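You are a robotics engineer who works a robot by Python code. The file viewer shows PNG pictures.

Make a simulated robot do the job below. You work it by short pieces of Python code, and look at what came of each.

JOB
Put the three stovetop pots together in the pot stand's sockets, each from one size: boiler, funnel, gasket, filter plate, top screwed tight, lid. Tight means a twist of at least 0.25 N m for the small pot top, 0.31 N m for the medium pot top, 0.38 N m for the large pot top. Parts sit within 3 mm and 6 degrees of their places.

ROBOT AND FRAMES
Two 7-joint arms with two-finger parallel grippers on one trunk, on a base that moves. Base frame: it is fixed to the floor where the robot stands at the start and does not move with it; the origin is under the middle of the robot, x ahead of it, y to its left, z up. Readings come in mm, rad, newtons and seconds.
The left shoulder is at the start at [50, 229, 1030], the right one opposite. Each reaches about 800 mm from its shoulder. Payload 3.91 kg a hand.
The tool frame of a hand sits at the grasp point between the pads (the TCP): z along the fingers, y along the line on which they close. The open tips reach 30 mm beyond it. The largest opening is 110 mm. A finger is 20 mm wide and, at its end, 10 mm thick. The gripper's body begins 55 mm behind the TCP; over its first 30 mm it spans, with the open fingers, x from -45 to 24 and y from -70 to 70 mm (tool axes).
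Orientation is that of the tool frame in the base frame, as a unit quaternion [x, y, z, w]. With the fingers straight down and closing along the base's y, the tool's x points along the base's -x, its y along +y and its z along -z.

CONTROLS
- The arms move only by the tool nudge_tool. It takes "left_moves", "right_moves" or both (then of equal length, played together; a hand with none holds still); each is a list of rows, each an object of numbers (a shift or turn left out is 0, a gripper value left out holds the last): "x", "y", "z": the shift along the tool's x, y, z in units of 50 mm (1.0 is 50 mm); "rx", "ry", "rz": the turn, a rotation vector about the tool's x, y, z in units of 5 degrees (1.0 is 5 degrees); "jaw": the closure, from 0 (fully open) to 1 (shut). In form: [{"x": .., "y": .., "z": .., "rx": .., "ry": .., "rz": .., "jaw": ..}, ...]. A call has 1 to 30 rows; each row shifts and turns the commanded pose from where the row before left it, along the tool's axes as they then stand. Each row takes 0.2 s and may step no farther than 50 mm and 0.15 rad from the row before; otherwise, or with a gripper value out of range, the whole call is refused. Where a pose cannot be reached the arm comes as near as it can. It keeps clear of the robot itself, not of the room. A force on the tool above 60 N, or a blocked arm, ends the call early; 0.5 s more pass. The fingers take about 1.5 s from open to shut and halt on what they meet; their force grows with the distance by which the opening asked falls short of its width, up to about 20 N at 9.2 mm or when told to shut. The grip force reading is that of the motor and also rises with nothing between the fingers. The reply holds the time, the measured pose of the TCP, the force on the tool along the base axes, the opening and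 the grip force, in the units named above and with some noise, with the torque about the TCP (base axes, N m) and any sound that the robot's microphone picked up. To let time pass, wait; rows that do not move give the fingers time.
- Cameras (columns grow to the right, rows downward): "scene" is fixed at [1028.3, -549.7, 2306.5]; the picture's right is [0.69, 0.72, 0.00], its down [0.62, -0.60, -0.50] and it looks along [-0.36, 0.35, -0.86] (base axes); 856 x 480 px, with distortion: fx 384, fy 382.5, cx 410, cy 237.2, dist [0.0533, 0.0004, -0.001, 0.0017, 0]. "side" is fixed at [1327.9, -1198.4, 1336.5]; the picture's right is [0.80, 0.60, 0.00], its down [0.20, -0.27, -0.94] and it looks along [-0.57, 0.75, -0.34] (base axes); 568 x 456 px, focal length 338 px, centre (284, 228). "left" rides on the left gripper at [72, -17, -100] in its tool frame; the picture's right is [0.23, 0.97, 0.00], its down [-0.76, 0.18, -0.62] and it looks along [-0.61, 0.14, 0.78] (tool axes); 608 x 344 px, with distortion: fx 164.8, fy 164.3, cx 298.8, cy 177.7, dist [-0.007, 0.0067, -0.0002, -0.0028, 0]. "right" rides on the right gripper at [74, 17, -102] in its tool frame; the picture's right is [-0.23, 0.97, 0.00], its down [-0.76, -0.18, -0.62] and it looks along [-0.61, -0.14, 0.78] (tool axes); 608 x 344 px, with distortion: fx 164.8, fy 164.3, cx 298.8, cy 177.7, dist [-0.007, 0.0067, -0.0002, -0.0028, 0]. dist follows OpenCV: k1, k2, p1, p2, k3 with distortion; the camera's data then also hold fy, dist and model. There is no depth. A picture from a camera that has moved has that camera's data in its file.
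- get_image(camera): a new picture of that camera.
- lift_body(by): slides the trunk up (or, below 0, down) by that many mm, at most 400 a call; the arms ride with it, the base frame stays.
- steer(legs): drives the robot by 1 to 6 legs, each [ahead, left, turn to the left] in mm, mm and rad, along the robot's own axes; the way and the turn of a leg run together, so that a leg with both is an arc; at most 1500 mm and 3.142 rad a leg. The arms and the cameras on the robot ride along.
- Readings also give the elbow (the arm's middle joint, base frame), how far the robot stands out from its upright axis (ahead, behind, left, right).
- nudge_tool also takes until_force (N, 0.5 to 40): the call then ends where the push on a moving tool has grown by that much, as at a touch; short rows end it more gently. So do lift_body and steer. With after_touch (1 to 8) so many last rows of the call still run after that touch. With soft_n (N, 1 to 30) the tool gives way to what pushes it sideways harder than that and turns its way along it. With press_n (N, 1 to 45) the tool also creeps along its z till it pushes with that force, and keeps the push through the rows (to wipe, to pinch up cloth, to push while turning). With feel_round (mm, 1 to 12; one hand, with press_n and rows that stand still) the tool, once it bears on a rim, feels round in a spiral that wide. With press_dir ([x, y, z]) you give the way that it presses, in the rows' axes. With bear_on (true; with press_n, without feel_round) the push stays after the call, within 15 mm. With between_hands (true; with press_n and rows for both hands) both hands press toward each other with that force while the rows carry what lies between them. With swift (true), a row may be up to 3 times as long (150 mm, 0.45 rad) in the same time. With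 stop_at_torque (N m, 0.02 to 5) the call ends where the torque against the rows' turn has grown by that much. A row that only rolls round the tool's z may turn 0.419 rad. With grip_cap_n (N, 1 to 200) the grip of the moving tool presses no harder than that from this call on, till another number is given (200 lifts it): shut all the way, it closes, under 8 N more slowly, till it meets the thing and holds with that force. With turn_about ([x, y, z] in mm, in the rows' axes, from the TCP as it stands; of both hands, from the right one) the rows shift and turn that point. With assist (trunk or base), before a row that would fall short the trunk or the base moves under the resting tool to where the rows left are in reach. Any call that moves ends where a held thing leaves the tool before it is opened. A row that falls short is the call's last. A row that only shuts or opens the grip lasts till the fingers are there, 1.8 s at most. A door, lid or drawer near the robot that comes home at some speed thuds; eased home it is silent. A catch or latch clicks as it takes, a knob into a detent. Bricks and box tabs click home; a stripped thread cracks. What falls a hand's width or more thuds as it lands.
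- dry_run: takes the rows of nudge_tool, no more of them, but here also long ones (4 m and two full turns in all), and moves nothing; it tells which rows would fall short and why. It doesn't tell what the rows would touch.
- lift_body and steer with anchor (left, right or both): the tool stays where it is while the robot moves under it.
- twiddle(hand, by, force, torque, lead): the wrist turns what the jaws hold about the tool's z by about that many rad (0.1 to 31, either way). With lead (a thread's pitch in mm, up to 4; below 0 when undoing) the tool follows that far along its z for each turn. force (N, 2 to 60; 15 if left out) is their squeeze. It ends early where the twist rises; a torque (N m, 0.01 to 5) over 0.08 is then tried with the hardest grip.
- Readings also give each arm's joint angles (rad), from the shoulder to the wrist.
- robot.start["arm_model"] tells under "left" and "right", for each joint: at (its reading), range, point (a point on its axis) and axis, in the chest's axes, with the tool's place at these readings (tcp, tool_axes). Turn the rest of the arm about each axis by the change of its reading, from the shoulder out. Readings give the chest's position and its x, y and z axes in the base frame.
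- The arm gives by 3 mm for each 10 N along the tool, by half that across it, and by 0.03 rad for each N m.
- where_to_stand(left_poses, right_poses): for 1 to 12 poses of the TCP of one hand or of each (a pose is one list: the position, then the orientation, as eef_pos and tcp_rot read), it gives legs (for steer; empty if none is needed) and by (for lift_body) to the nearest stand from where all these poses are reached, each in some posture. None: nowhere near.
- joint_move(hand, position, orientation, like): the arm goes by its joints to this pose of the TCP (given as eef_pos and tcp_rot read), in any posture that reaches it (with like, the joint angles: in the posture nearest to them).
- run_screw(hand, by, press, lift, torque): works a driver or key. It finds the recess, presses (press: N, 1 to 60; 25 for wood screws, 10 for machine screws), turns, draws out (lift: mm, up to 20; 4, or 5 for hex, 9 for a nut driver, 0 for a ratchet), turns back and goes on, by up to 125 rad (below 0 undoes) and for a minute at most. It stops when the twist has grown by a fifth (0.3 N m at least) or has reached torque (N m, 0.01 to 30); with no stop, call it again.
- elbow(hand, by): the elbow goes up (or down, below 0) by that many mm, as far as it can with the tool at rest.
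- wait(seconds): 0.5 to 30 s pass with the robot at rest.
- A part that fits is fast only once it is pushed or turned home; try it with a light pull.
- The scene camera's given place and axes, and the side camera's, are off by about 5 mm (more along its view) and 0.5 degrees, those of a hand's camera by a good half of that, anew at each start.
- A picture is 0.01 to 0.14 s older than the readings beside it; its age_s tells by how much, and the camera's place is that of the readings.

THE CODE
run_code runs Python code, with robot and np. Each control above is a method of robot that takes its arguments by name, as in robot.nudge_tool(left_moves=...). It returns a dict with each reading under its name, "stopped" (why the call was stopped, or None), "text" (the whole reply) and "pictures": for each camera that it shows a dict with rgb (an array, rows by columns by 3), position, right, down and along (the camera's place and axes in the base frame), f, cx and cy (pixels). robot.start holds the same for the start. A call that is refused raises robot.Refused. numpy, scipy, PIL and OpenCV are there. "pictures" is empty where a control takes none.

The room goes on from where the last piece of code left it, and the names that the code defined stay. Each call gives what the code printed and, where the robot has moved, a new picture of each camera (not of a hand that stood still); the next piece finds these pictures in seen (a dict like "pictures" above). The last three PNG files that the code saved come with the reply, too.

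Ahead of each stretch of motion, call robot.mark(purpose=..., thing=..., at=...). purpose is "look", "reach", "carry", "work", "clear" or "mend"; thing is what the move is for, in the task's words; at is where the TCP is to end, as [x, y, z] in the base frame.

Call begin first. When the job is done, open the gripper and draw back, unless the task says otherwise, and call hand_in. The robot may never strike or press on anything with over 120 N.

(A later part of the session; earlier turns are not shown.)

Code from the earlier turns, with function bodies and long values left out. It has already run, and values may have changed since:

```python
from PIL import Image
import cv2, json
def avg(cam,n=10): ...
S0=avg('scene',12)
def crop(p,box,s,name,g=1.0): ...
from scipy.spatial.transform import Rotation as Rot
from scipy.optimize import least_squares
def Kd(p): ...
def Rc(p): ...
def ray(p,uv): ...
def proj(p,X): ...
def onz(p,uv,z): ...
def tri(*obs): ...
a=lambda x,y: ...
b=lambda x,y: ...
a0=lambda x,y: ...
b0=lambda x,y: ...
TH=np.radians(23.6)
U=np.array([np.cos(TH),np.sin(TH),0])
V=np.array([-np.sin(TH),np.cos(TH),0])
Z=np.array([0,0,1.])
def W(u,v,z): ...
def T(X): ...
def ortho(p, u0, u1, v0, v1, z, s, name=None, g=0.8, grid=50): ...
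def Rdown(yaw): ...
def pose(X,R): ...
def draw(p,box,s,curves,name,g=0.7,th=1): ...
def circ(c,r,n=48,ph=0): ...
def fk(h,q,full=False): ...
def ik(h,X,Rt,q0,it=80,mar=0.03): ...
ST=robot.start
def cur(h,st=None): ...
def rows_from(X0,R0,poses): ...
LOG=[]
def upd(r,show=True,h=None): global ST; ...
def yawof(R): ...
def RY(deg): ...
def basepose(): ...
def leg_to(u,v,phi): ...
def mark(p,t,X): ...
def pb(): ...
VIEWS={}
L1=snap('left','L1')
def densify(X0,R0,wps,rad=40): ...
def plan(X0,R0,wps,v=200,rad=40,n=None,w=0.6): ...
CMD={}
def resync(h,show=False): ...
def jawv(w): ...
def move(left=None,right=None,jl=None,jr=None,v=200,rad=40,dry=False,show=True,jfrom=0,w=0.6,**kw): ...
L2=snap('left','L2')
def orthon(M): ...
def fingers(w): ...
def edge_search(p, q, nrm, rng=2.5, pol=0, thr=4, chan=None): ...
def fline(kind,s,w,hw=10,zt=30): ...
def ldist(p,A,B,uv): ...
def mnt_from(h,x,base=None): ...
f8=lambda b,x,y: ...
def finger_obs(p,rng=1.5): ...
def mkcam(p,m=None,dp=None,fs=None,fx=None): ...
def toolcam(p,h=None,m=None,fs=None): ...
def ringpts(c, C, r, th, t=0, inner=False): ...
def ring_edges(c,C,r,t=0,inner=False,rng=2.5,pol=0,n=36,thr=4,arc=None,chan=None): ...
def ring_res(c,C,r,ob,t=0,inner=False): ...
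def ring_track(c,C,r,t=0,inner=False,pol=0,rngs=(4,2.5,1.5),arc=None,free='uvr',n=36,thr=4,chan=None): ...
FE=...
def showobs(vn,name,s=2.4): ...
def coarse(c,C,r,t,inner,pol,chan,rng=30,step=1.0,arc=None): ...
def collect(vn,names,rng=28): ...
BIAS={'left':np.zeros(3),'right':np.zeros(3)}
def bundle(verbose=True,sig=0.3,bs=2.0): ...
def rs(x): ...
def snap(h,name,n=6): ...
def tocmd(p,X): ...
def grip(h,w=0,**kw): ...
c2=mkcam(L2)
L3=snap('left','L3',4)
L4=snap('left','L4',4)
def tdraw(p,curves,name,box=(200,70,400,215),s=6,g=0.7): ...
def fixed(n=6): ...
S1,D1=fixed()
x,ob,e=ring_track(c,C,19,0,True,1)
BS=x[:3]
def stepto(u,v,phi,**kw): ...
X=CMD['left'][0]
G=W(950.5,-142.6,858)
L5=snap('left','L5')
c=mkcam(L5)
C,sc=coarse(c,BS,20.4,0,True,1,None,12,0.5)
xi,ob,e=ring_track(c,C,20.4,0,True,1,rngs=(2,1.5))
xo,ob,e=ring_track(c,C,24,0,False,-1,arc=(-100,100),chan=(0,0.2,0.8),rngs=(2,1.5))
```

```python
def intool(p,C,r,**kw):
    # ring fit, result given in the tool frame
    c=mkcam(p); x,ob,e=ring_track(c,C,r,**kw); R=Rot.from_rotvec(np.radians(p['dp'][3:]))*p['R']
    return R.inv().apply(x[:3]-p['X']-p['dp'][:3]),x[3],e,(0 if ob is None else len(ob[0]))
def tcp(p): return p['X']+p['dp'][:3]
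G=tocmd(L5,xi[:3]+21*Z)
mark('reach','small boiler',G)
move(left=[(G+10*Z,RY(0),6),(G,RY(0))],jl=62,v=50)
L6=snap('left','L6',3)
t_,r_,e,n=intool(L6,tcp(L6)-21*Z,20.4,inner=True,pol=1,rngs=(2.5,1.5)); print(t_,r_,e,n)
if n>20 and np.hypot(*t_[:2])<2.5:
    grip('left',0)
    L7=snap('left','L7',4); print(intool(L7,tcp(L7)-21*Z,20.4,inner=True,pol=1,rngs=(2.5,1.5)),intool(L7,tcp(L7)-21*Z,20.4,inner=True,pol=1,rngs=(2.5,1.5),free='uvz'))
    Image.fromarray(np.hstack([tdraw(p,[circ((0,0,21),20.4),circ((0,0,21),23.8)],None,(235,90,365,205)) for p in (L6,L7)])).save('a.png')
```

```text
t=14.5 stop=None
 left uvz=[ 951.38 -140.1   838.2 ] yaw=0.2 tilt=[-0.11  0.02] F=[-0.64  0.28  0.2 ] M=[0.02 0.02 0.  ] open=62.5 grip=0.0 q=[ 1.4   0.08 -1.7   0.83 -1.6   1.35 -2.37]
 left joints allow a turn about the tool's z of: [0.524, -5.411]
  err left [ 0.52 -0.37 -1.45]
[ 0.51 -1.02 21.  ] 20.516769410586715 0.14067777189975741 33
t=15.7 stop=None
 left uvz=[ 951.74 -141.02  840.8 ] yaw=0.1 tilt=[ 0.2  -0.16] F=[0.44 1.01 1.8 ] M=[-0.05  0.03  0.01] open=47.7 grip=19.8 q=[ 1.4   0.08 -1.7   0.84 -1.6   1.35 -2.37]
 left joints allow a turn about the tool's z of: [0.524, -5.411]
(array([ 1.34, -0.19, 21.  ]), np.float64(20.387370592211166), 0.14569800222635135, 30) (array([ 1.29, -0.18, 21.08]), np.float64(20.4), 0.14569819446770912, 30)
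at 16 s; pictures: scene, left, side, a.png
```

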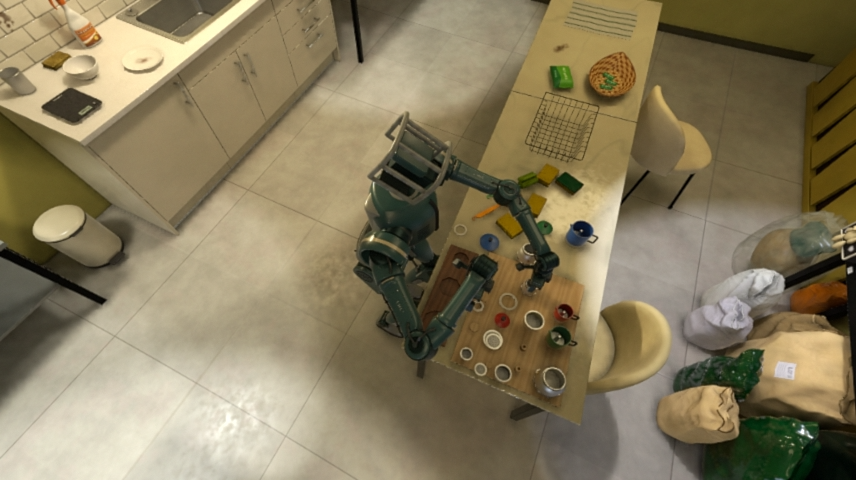

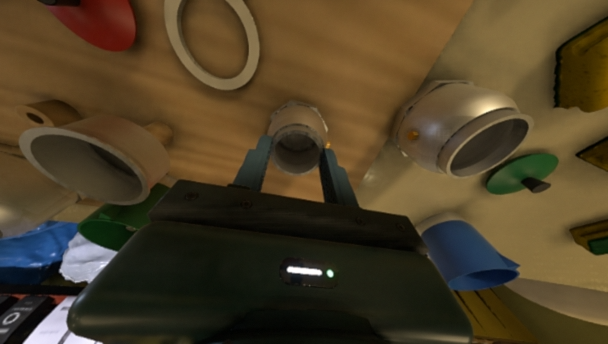

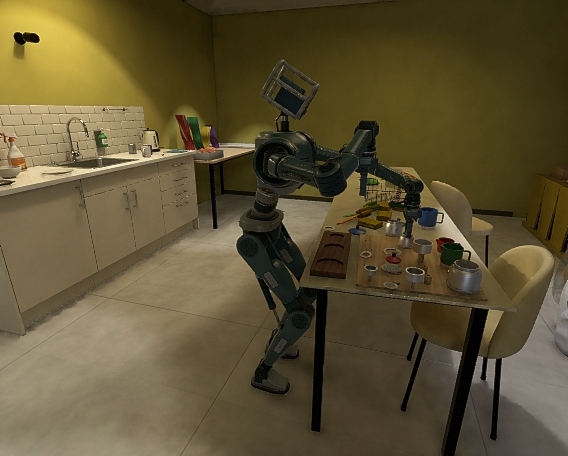

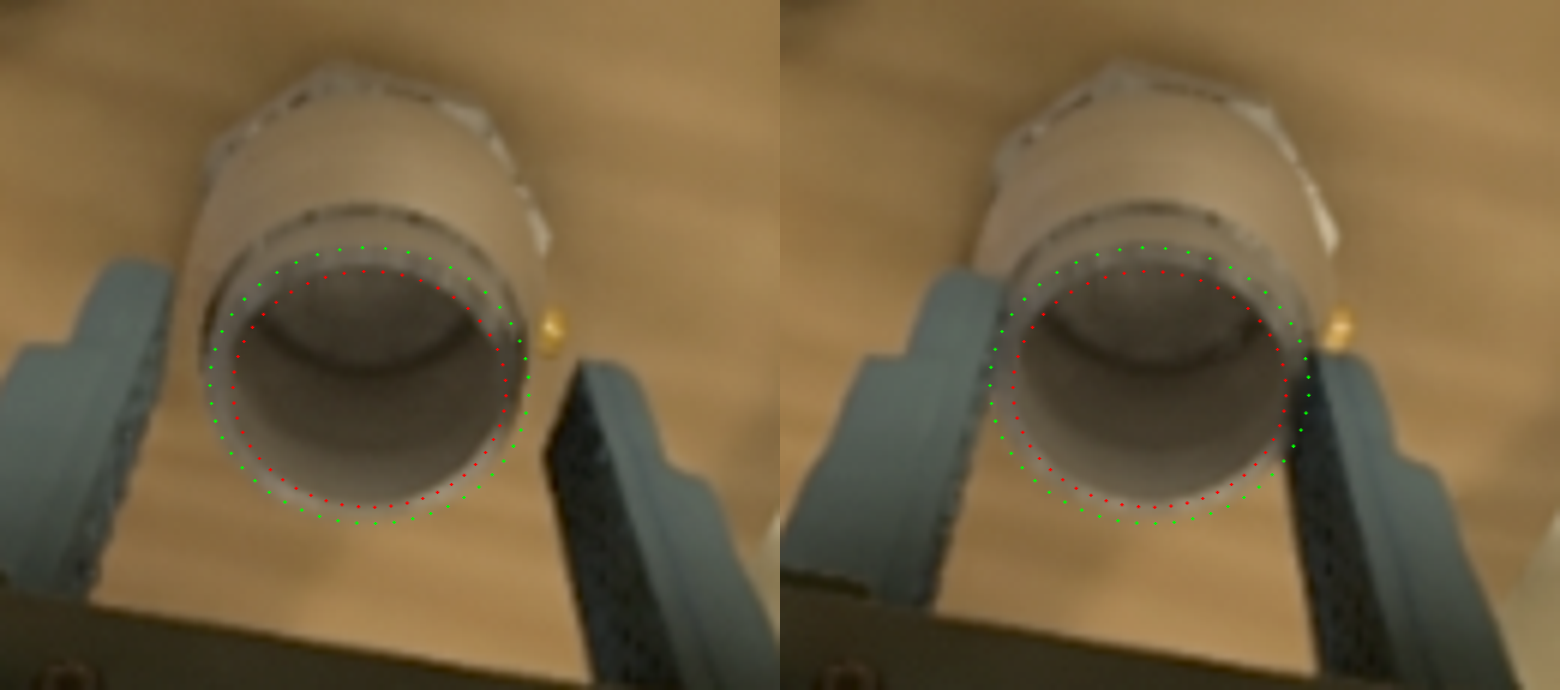

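```python
SOCK={'S':W(643.5,-122.5,775),'M':W(643,-265,775),'L':W(642.5,-435.5,775)}; AF={'S':65,'M':84,'L':102.5}
X=CMD['left'][0]; G=W(643.5+1.3-1,-122.5+0.5,866)
mark('carry','small boiler',W(644,-122,843))
move(left=[(X+45*Z,RY(0),35),(G+16*Z,RY(1),16),(G,RY(1))],v=200)
L8=snap('left','L8'); c=mkcam(L8)
print(intool(L8,tcp(L8)-21*Z,20.4,inner=True,pol=1,rngs=(2.5,1.5)))
def octa(C,af,ang=0,n=6):
    v_=circ(C,af/2/np.cos(np.pi/8),8,TH+np.radians(22.5+ang)); return np.concatenate([v_[i]+(v_[(i+1)%8]-v_[i])*np.linspace(0,1,n,endpoint=False)[:,None] for i in range(8)])
ortho(c,570,720,-200,-50,775,6,'a.png',0.6,10);
draw(c,(230,60,370,190),7,[octa(SOCK['S'],65),octa(tcp(L8)-78*Z-1.3*U,62.5)],'b.png',0.6);
```

```text
t=18.3 stop=None
 left uvz=[ 644.91 -124.72  866.4 ] yaw=1.1 tilt=[0.13 0.09] F=[ 0.09 -0.04 -1.1 ] M=[-0.04  0.04 -0.01] open=47.7 grip=20.2 q=[ 1.44  0.47 -1.82  2.27 -1.86  1.42 -1.28]
 left joints allow a turn about the tool's z of: [1.745, -4.538]
  err left [ 1.11 -2.72  0.4 ]
(array([ 1.33, -0.19, 21.  ]), np.float64(20.385386326473224), 0.2010007642656558, 35)
at 18 s; pictures: scene, left, side, a.png, b.png
```

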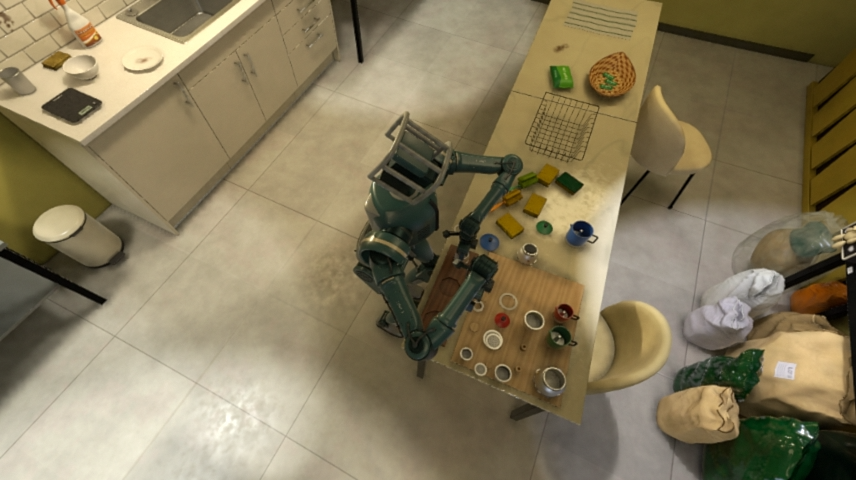

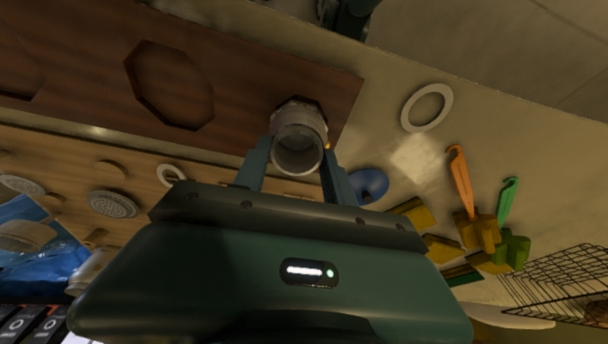

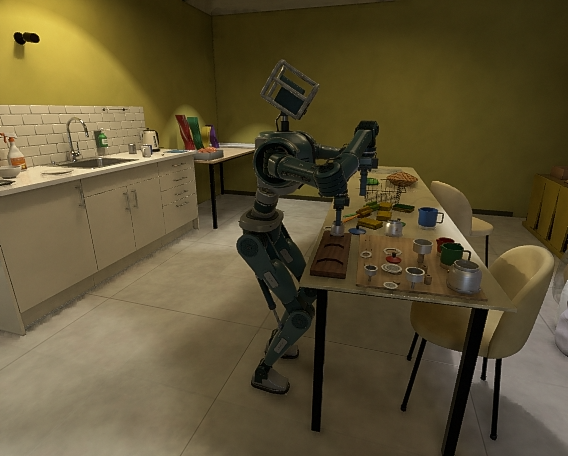

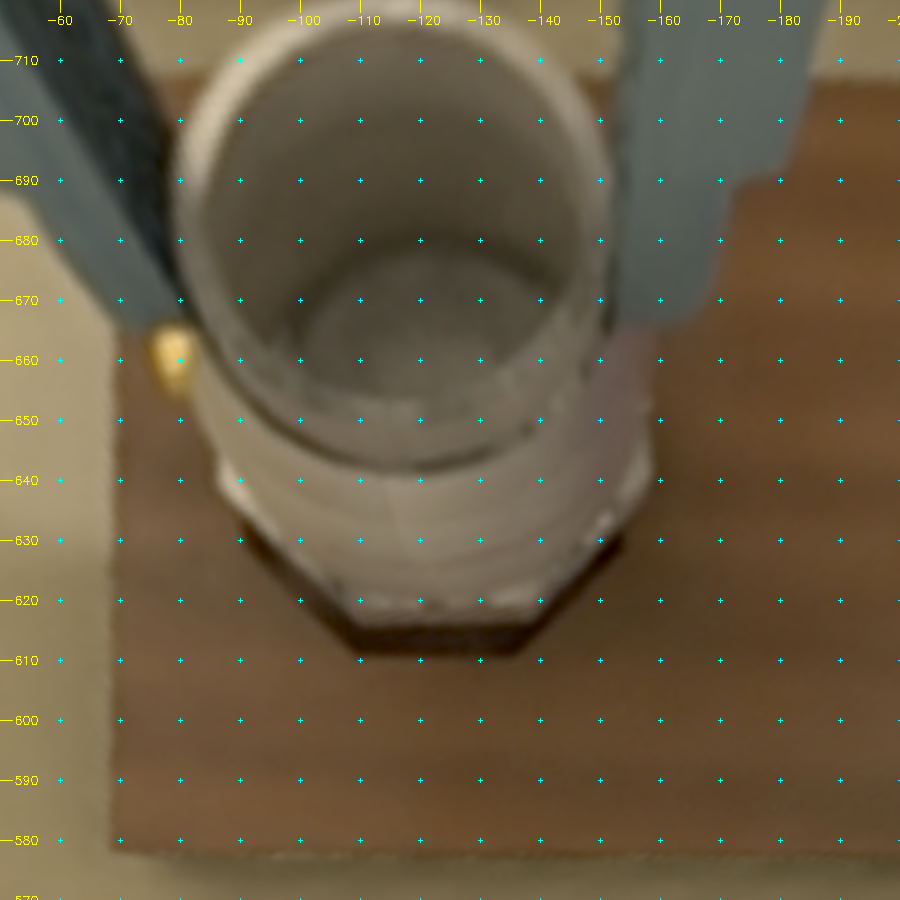

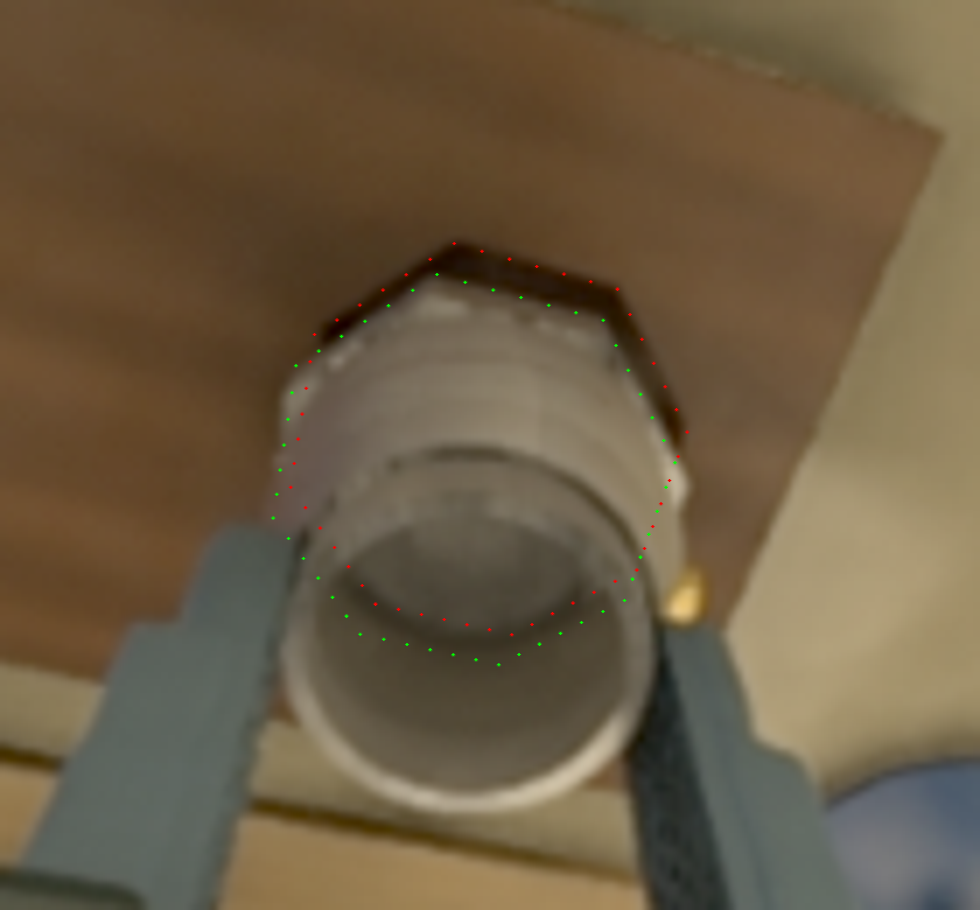

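```python
G=tocmd(L8,W(643.5+1.3,-122.5+0.2,0)+tcp(L8)[2]*Z)
def atz(X,z): X=np.array(X,float); X[2]=z; return X
move(left=[(atz(G,858),RY(0.5),3),(atz(G,840),RY(0.5))],v=25,until_force=4)
L9=snap('left','L9',4); print(intool(L9,tcp(L9)-21*Z,20.4,inner=True,pol=1,rngs=(2.5,1.5)))
draw(mkcam(L9),(230,60,370,190),7,[octa(SOCK['S'],65)],'b.png',0.6);
```

```text
t=20.2 stop=stopped in row 7 (left hand): the force on the tool changed by as much as was asked; the commanded pose now lies on the row's line, as far along as the tool got
 left uvz=[ 643.74 -120.39  843.7 ] yaw=0.5 tilt=[0. 0.] F=[-0.34 -0.29 -0.2 ] M=[-0.03  0.06  0.01] open=47.7 grip=19.8 q=[ 1.4   0.47 -1.86  2.25 -1.93  1.39 -1.3 ]
 left joints allow a turn about the tool's z of: [1.745, -4.538]
 stopped in row 7 (left hand): the force on the tool changed by as much as was asked; the commanded pose now lies on the row's line, as far along as the tool got
(array([ 1.31, -0.14, 21.  ]), np.float64(20.37684805074747), 0.1444434357219317, 36)
at 20 s; pictures: scene, left, side, b.png
```

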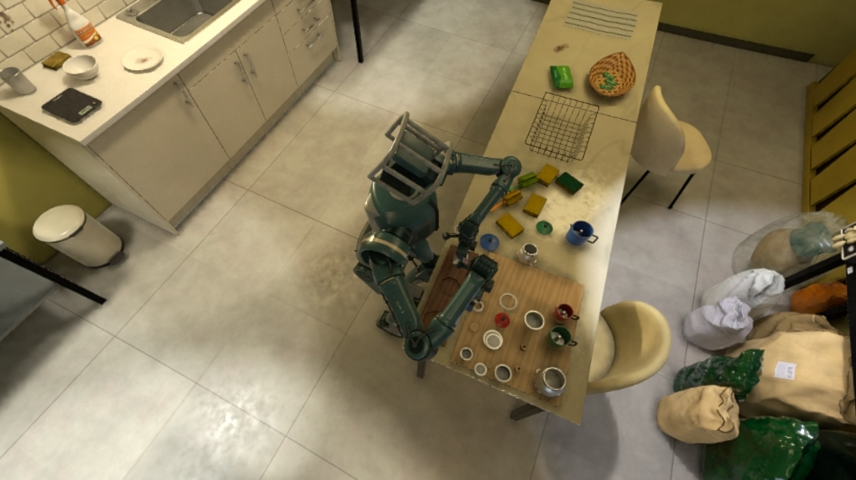

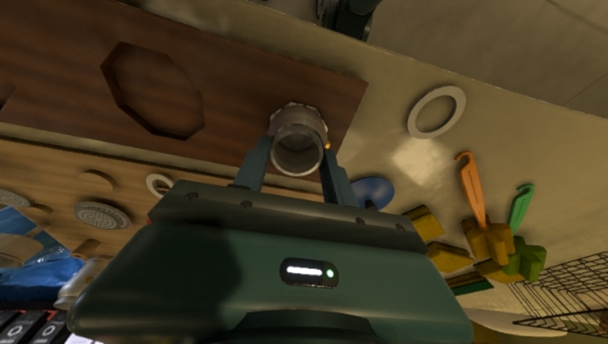

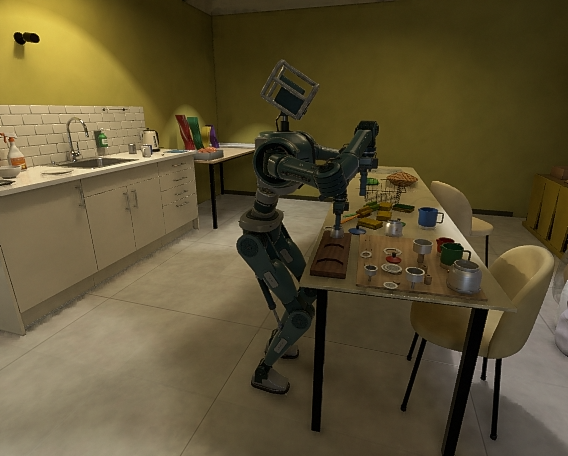

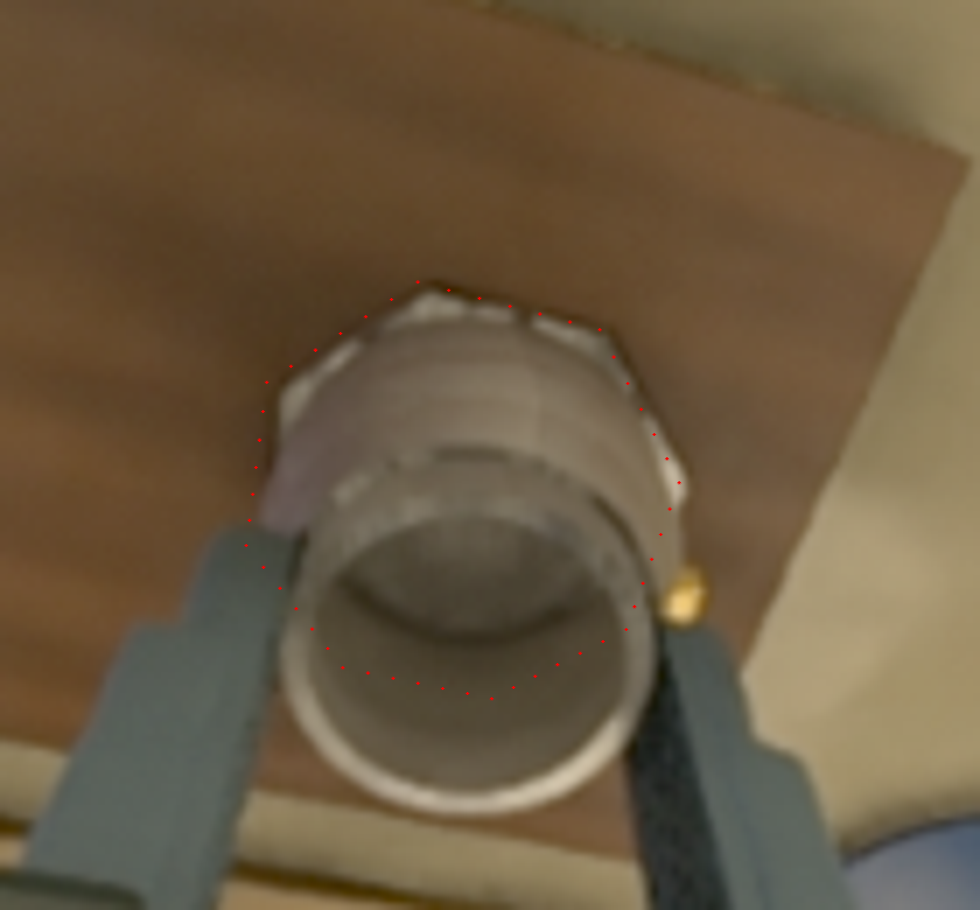

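```python
for k,p in VIEWS.items():
    if 'cmd' in p:
        Xc=p['position']-p['cmd'][1].apply([71.5,-15,-99]); print(k,T(p['X']-p['cmd'][0]),T(Xc-p['cmd'][0]))
CMD['left']=(atz(G,843.9),RY(0.5))
def move(left=None,right=None,jl=None,jr=None,v=200,rad=40,dry=False,show=True,jfrom=0,w=0.6,**kw):
    sp={h:wp for h,wp in (('left',left),('right',right)) if wp is not None}
    n=max(len(plan(*CMD[h],wp,v,rad,w=w)) for h,wp in sp.items())
    ps={h:plan(*CMD[h],wp,v,rad,n,w=w) for h,wp in sp.items()}
    rows={h:rows_from(*CMD[h],ps[h]) for h in sp}
    for h,j in (('left',jl),('right',jr)):
        if j is not None: rows[h][min(jfrom,n-1)]['jaw']=jawv(j)
    d=robot.dry_run(**{h+'_moves':rows[h][:30] for h in sp})
    if dry or 'every row' not in d['text']:
        print('DRY',n,d['text'])
        if not dry: raise RuntimeError('not in reach')
        return
    for i in range(0,n,30):
        r=robot.nudge_tool(**{h+'_moves':rows[h][i:i+30] for h in sp},**kw)
        upd(r,show,None if len(sp)>1 else list(sp)[0])
        if r['stopped']:
            for h in sp:
                pp=plan(*CMD[h],sp[h],v,rad,300,w=w); X,R=cur(h)
                j=np.argmin([np.linalg.norm(q[0]-X)+100*(q[1].inv()*R).magnitude() for q in pp]); CMD[h]=pp[j]
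                print('  cmd',T(CMD[h][0]))
            return r
    for h in sp:
        CMD[h]=ps[h][-1]
        if show: print('  err',h,T(cur(h)[0]-CMD[h][0]))
    return r
def upd(r,show=True,h=None):
    global ST
    ST=r; LOG.append({k:v for k,v in r.items() if k!='pictures'})
    if show:
        s='t=%.1f stop=%s'%(r['time'],r['stopped'])
        for hh in ([h] if h else ['left','right']):
            X,R=cur(hh,r); s+='\n %s uvz=%s yaw=%.1f tilt=%s F=%s M=%s open=%.1f grip=%.1f q=%s'%(hh,T(X),yawof(R),np.degrees(T(R.apply([0,0,1]))[:2]),T(r[hh+'_ft_force']),T(r[hh+'_moment']),r[hh+'_opening'],r[hh+'_grip_force'],np.array(r[hh+'_joint angles']))
        known=('time','left_','right_','trunk travel','robot x','stands out','chest ','left joints allow','right joints allow','stopped in')
        print(s,*[l for l in r['text'].split('\n') if not l.startswith(known)],sep='\n ')
    return r
mark('clear','small boiler',CMD['left'][0]+30*Z)
grip('left',64)
G=W(906,15,876); mark('reach','medium boiler',G)
X=CMD['left'][0]
move(left=[(X+50*Z,RY(0.5),28),(G+14*Z,RY(0),14),(G,RY(0))],jl=84,jfrom=1)
M1=snap('left','M1'); c=mkcam(M1)
C,sc=coarse(c,FE['boM'][0],27,0,True,1,None,10,0.5)
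xi,ob,e=ring_track(c,C,27,0,True,1,rngs=(2,1.5)); print('inner',T(xi[:3]),xi[3],e,sc)
ortho(c,846,966,-45,75,752,7,'c.png',0.8,10);
```

```text
L2 [1.5  1.12 0.3 ] [ 1.56  1.71 -0.2 ]
L3 [ 1.14  0.43 -0.5 ] [ 1.31 -0.23  1.8 ]
L4 [ 1.4   0.53 -0.6 ] [ 1.48 -0.08  1.6 ]
L5 [ 1.01 -1.71  0.1 ] [ 1.31 -1.54  1.2 ]
L6 [ 0.52 -0.37 -1.45] [ 2.54 -2.05  0.15]
L7 [ 0.88 -1.29  1.15] [ 0.49 -0.49  1.75]
L8 [ 1.11 -2.72  0.4 ] [ 2.38 -1.96  1.4 ]
L9 [0. 0. 0.] [ 0.35 -0.25  1.1 ]
t=20.9 stop=None
 left uvz=[ 645.48 -120.17  844.8 ] yaw=0.5 tilt=[0. 0.] F=[-0.3  -0.19  0.2 ] M=[ 0.01  0.02 -0.03] open=64.5 grip=0.1 q=[ 1.4   0.47 -1.86  2.25 -1.93  1.39 -1.3 ]
t=23.5 stop=None
 left uvz=[907.88  14.11 877.  ] yaw=0.1 tilt=[-0.34  0.07] F=[ 0.48  0.34 -0.4 ] M=[-0.02 -0.   -0.03] open=84.5 grip=0.1 q=[ 1.48  0.62 -1.71  1.39 -1.61  1.37 -2.36]
  err left [ 1.88 -0.89  1.  ]
inner [907.49  13.07 824.08] 27.966929682277005 0.3345796171491222 0.7046418650345235
at 23 s; pictures: scene, left, side, c.png
```

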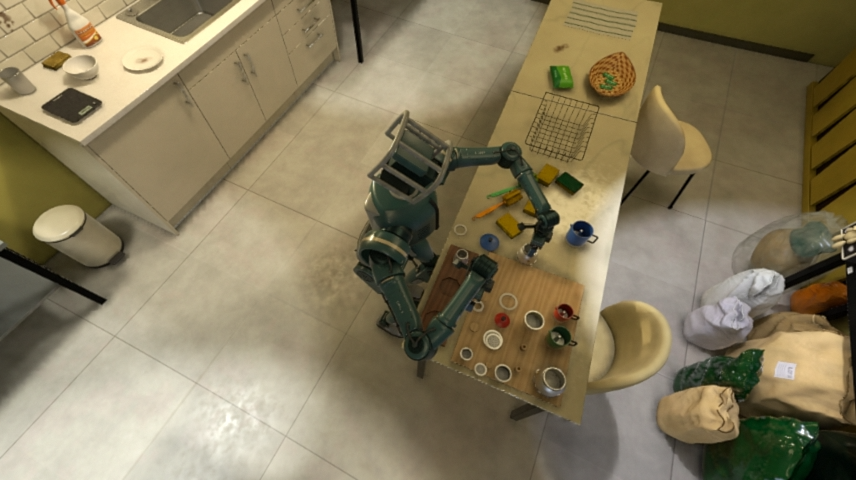

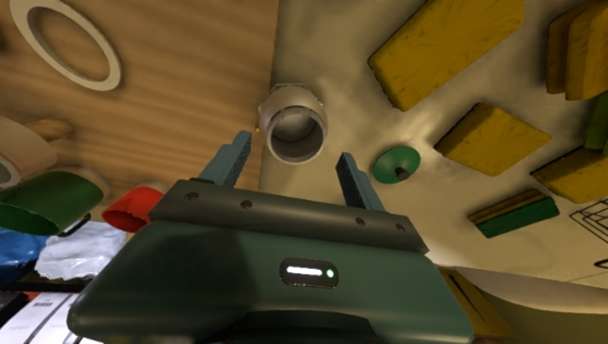

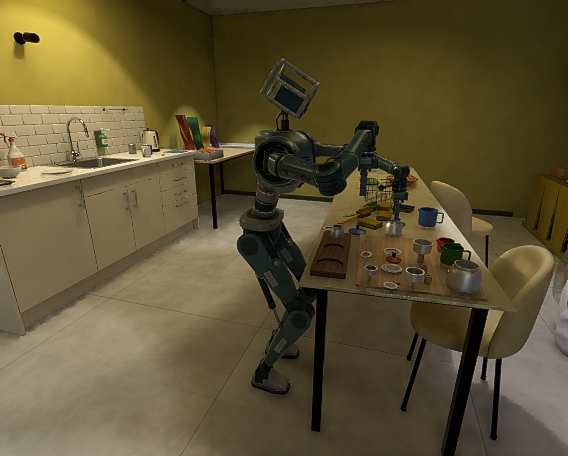

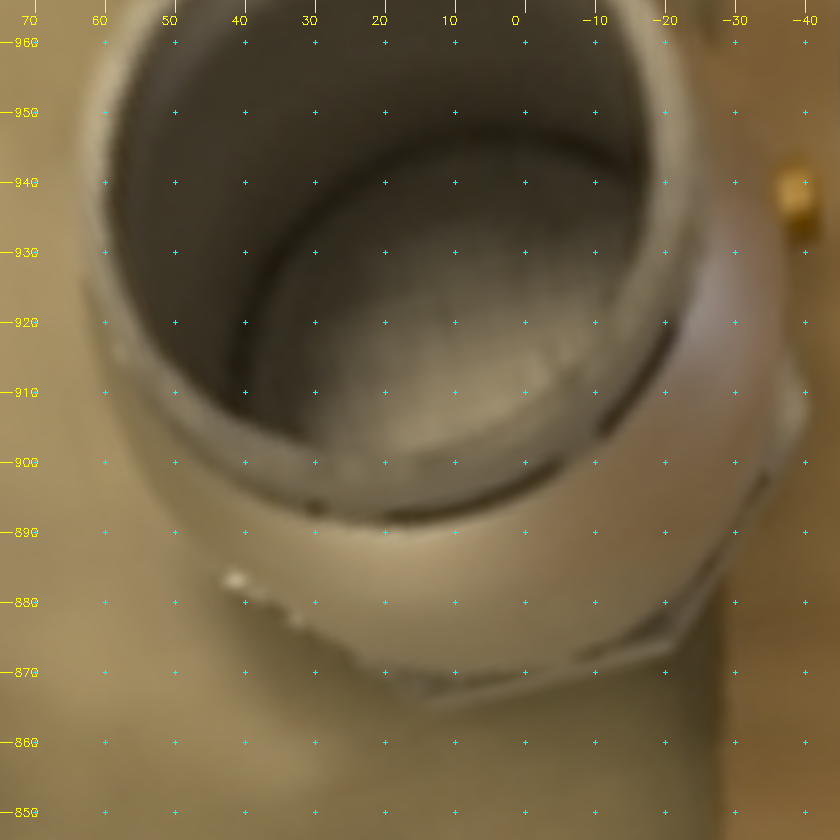

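```python
def frame(tu,tv):
    # rotation that leans the vertical by tu deg toward +u and tv deg toward +v
    return Rot.from_rotvec(np.radians(tu)*V-np.radians(tv)*U)
def local(c,C,F):
    q=dict(c); q['position']=C+F.inv().apply(c['position']-C); q['right'],q['down'],q['along']=F.inv().apply(Rc(c)); return q
def fit3(cams,C,rings,tilt=(0,0),rngs=(3,2,1.3,1.3),shift=0.6,fixtilt=False,n=48,rp=0.05,zp=0.0):
    # rings: list of dict(r,dz,t,inner,pol,chan,arc,views); first camera is the reference, the others may shift a little
    nr=len(rings); nc=len(cams)
    x=np.r_[C,tilt,[g['r'] for g in rings],np.zeros(3*(nc-1))]; x0=x.copy()
    def loc(x,i):
        c=dict(cams[i]); 
        if i: c['position']=c['position']+x[5+nr+3*(i-1):5+nr+3*i]
        return local(c,x[:3],frame(*x[3:5]))
    for rg in rngs:
        obs=[]
        for i in range(nc):
            for j,g in enumerate(rings):
                if 'views' in g and i not in g['views']: continue
                ob=ring_edges(loc(x,i),x[:3]+g.get('dz',0)*Z,x[5+j],g.get('t',0),g.get('inner',False),rg,g.get('pol',0),n,g.get('thr',4),g.get('arc'),g.get('chan'))
                if len(ob[0])>4: obs.append((i,j,ob))
        def res(x,parts=False):
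            e=[ring_res(loc(x,i),x[:3]+rings[j].get('dz',0)*Z,x[5+j],ob,rings[j].get('t',0),rings[j].get('inner',False)) for i,j,ob in obs]
            if parts: return e
            e=np.concatenate(e)/0.3; e=np.sign(e)*np.sqrt(1.5*np.log1p(e*e/1.5))*0.6
            return np.r_[e,x[5+nr:]/shift,(x[3:5]-x0[3:5])*(100 if fixtilt else 0.05),(x[5:5+nr]-x0[5:5+nr])*np.array([g.get('rp',rp) for g in rings]),(x[:3]-x0[:3])*[0.01,0.01,0.01+zp]]
        r=least_squares(res,x,x_scale='jac'); x=r.x
    sd=np.sqrt(np.diag(np.linalg.pinv(r.jac.T@r.jac)))
    print('C',T(x[:3]),'tilt',x[3:5],'r',x[5:5+nr],'sd',sd[:5+nr],[(i,j,len(e),round(float(np.median(np.abs(e))),2)) for (i,j,ob),e in zip(obs,res(x,True))])
    return x[:3],x[3:5],x[5:5+nr]
def tc(C,tilt,r,dz=0,n=48): return C+frame(*tilt).apply(circ((0,0,dz),r,n))
cams=[mkcam(p) for p in (M1,L5,L7,L1)]
C,tl,rr=fit3(cams,W(907,14,824),[dict(r=27,inner=True,pol=1)],tilt=(0,5))
def around(c,C,mm=60):
    q=proj(c,circ(C,mm,16)); m=(q.max(0)+q.min(0))/2; h_=np.max(q.max(0)-q.min(0))/2
    h_=int(h_)+1; return (int(m[0])-h_,int(m[1])-h_,int(m[0])+h_,int(m[1])+h_)
def multi(cams,C,curves,name,mm=60,px=480,g=0.7,cols=3):
    ims=[]
    for c in cams:
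        bx=around(c,C,mm); im=draw(c,bx,px/(bx[2]-bx[0]),curves,None,g); ims.append(cv2.resize(im,(px,px)))
    while len(ims)%cols and len(ims)>cols: ims.append(ims[0]*0)
    Image.fromarray(np.vstack([np.hstack(ims[i:i+cols]) for i in range(0,len(ims),cols)])).save(name)
multi(cams,C-30*Z,[tc(C,tl,rr[0]),tc(C,tl,31,-13),C+frame(*tl).apply(octa((0,0,-68),82,13))],'a.png',62,640,cols=2)
```

```text
C [908.03  14.34 824.06] tilt [0.18 7.88] r [27.76] sd [0.22 0.21 0.51 0.19 0.18 0.1 ] [(0, 0, 40, 0.08), (1, 0, 48, 0.05), (2, 0, 48, 0.06), (3, 0, 48, 0.46)]
at 23 s; pictures: a.png
```

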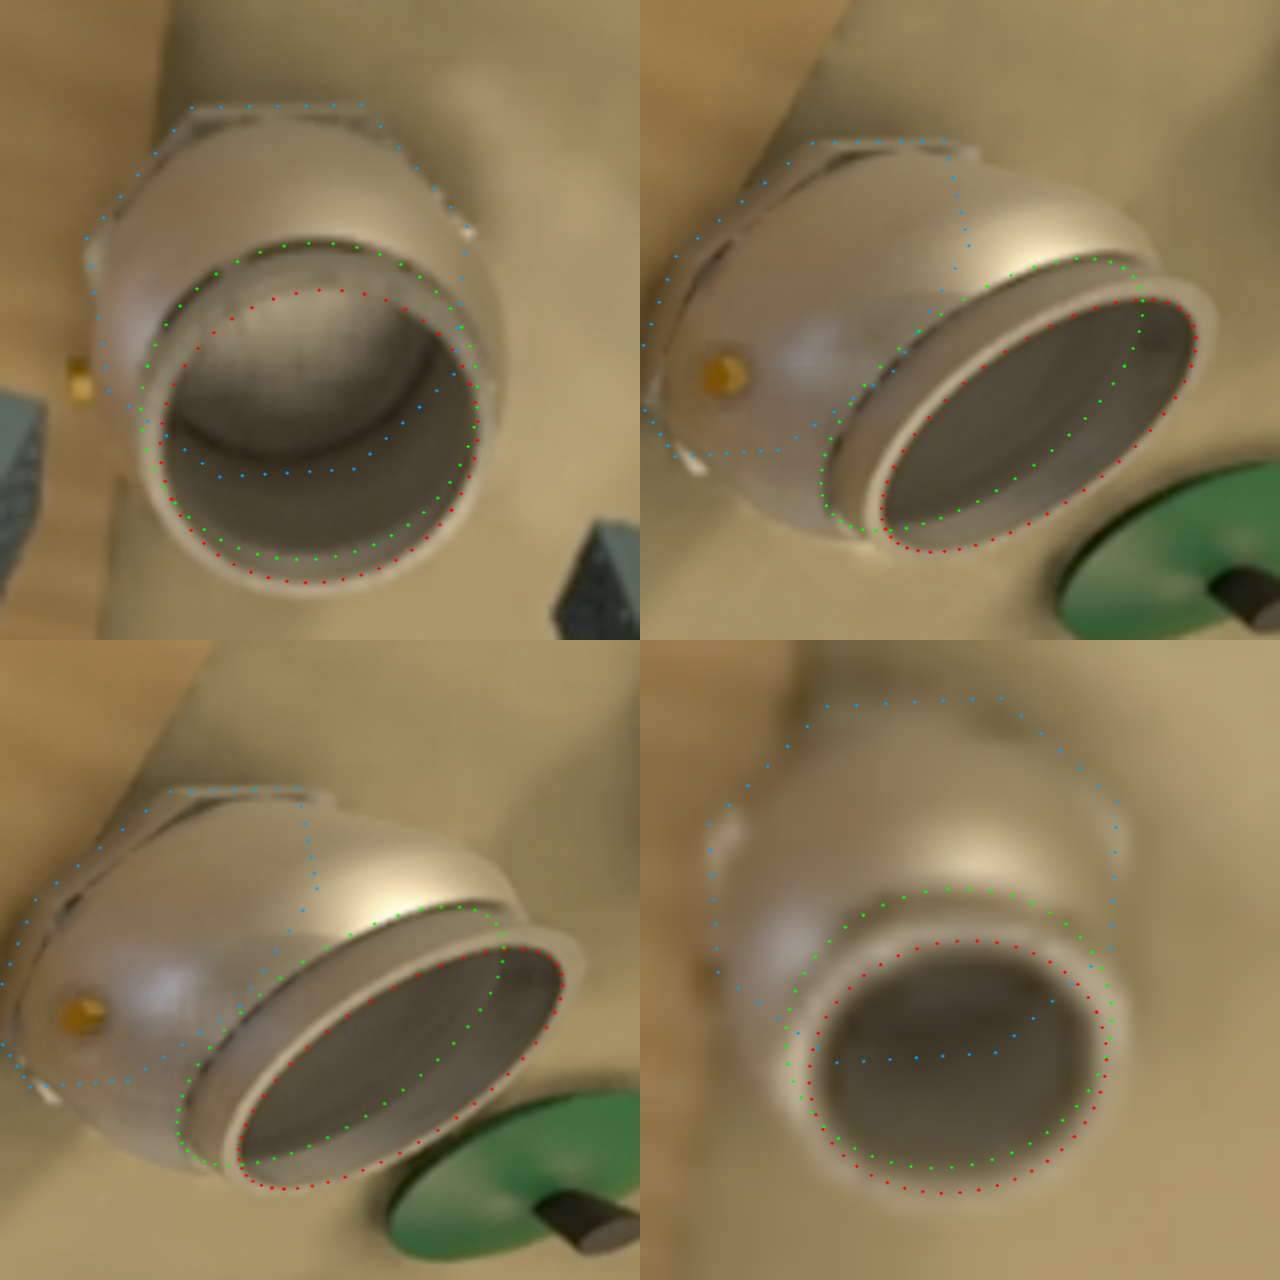

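```python
F=frame(*tl); A_=F.apply(Z); Rg=F*RY(13)
G=tocmd(M1,C+21*A_); mark('reach','medium boiler',G)
move(left=[(G+16*A_,Rg,8),(G,Rg)],jl=78,v=50,w=0.4)
M2=snap('left','M2',3)
def held(p,z,rings,tilt=(0,0),fixtilt=False,off=(0,0),zp=0.0,rngs=(3,2,1.3,1.3)):
    # fit in the tool frame, shown as if the tool stood upright at yaw 0 on the origin: u=-x, v=y, z=-z
    q=dict(p); q.update(X=np.zeros(3),R=RY(0),dp=np.zeros(6)); c=mkcam(q)
    C,tl,rr=fit3([c],W(off[0],off[1],-z),rings,tilt,fixtilt=fixtilt,zp=zp,rngs=rngs); return T(C),tl,rr,c
t_,_,_,_=held(M2,21,[dict(r=27.7,inner=True,pol=1,rp=5)],fixtilt=True)
if np.hypot(*t_[:2])<2.5 and abs(t_[2]+21)<2.5:
    grip('left',0); M3=snap('left','M3',4)
    t_,_,_,c=held(M3,21,[dict(r=27.7,inner=True,pol=1,rp=5)],fixtilt=True)
    multi([c],W(0,0,-40),[circ(W(*t_),27.7),octa(W(*t_)-67*Z,82)],'a.png',62,800)
```

```text
t=25.4 stop=None
 left uvz=[906.01  16.57 844.4 ] yaw=12.8 tilt=[-0.13 -7.56] F=[0.79 0.31 0.2 ] M=[-0.02  0.02 -0.01] open=78.8 grip=0.0 q=[ 1.38  0.66 -1.67  1.36 -1.57  1.25 -2.23]
  err left [ 0.4  -1.78  0.58]
C [  0.33  -0.3  -20.3 ] tilt [-0.  0.] r [27.7] sd [0.51 0.36 0.99 0.01 0.01 0.2 ] [(0, 0, 40, 0.05)]
t=26.3 stop=None
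 left uvz=[908.14  18.69 846.8 ] yaw=13.1 tilt=[-0.13 -7.68] F=[1.24 1.09 5.2 ] M=[ 0.13 -0.03 -0.04] open=61.7 grip=20.6 q=[ 1.38  0.66 -1.66  1.36 -1.56  1.25 -2.23]
C [ -0.18   0.09 -23.16] tilt [-0.  0.] r [27.7] sd [0.54 0.37 1.05 0.01 0.01 0.2 ] [(0, 0, 33, 0.04)]
at 26 s; pictures: scene, left, side, a.png
```

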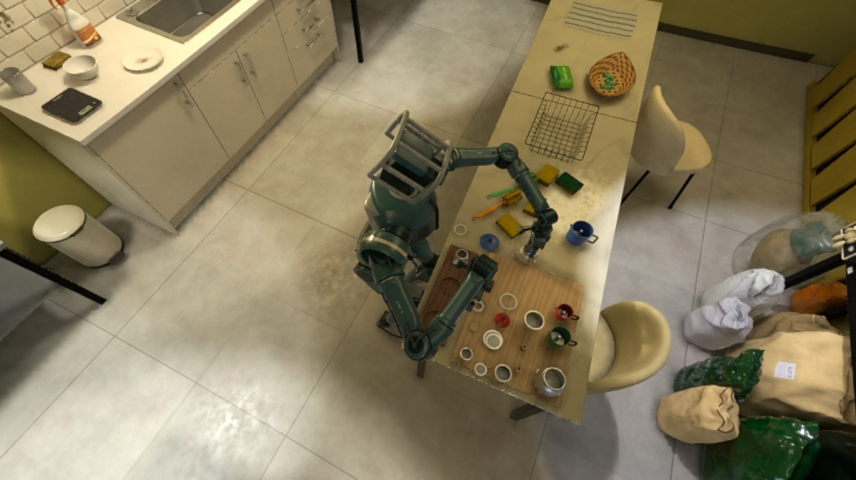

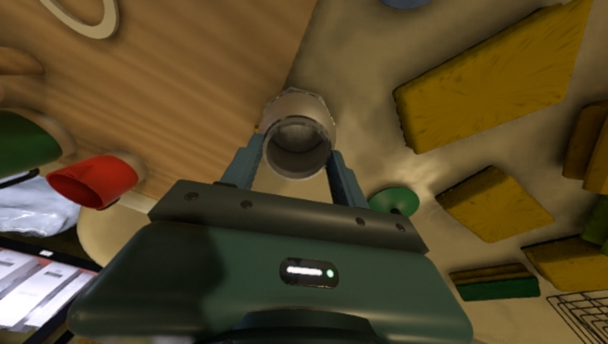

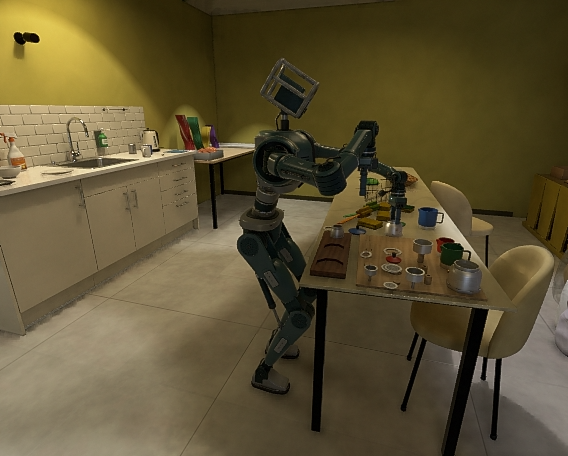

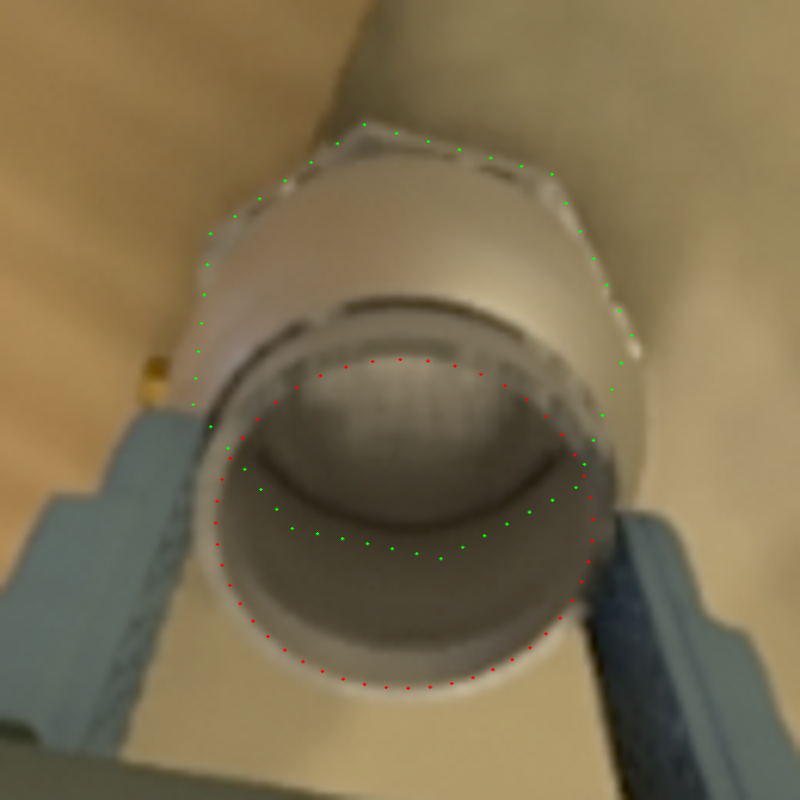

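```python
X=CMD['left'][0]; G=W(643-1.3,-265+1.0,877)
mark('carry','medium boiler',W(643,-265,855))
move(left=[(X+48*Z+4*V,Rg,30),(W(775,-190,900),RY(2),80),(G+14*Z,RY(0),14),(G,RY(0))],
     right=[(W(785,-505,940),RY(-8),60),(W(793,-513,868),RY(-8))],jr=72,v=200)
M4=snap('left','M4'); c=mkcam(M4)
t_,_,_,ct=held(M4,22,[dict(r=27.7,inner=True,pol=1,rp=5)],fixtilt=True)
ortho(c,570,720,-340,-190,775,6,'a.png',0.6,10);
draw(c,(230,50,370,190),7,[octa(SOCK['M'],84),octa(tcp(M4)+W(*t_)-67*Z,82)],'b.png',0.6); print(T(tcp(M4)))
F1=snap('right','F1')
```

```text
t=29.3 stop=None
 left uvz=[ 642.73 -265.09  878.3 ] yaw=0.1 tilt=[-0.22  0.05] F=[-0.49 -0.88 -2.  ] M=[ 0.    0.   -0.01] open=61.7 grip=19.2 q=[ 1.44 -0.02 -1.76  1.89 -1.75  1.44 -1.21]
 right uvz=[ 793.61 -515.21  868.2 ] yaw=-8.1 tilt=[-0.14 -0.08] F=[-0.6   0.37 -0.3 ] M=[ 0.03 -0.    0.01] open=71.8 grip=0.0 q=[ 1.12  1.16 -1.33  1.86 -1.79  1.45 -2.31]
  err left [ 1.03 -1.09  1.3 ]
  err right [ 0.61 -2.21  0.2 ]
C [ -0.43   0.02 -22.87] tilt [-0.  0.] r [27.7] sd [0.57 0.37 1.06 0.01 0.01 0.2 ] [(0, 0, 33, 0.08)]
[ 643.34 -265.32  878.35]
at 29 s; pictures: scene, right, left, side, a.png, b.png
```

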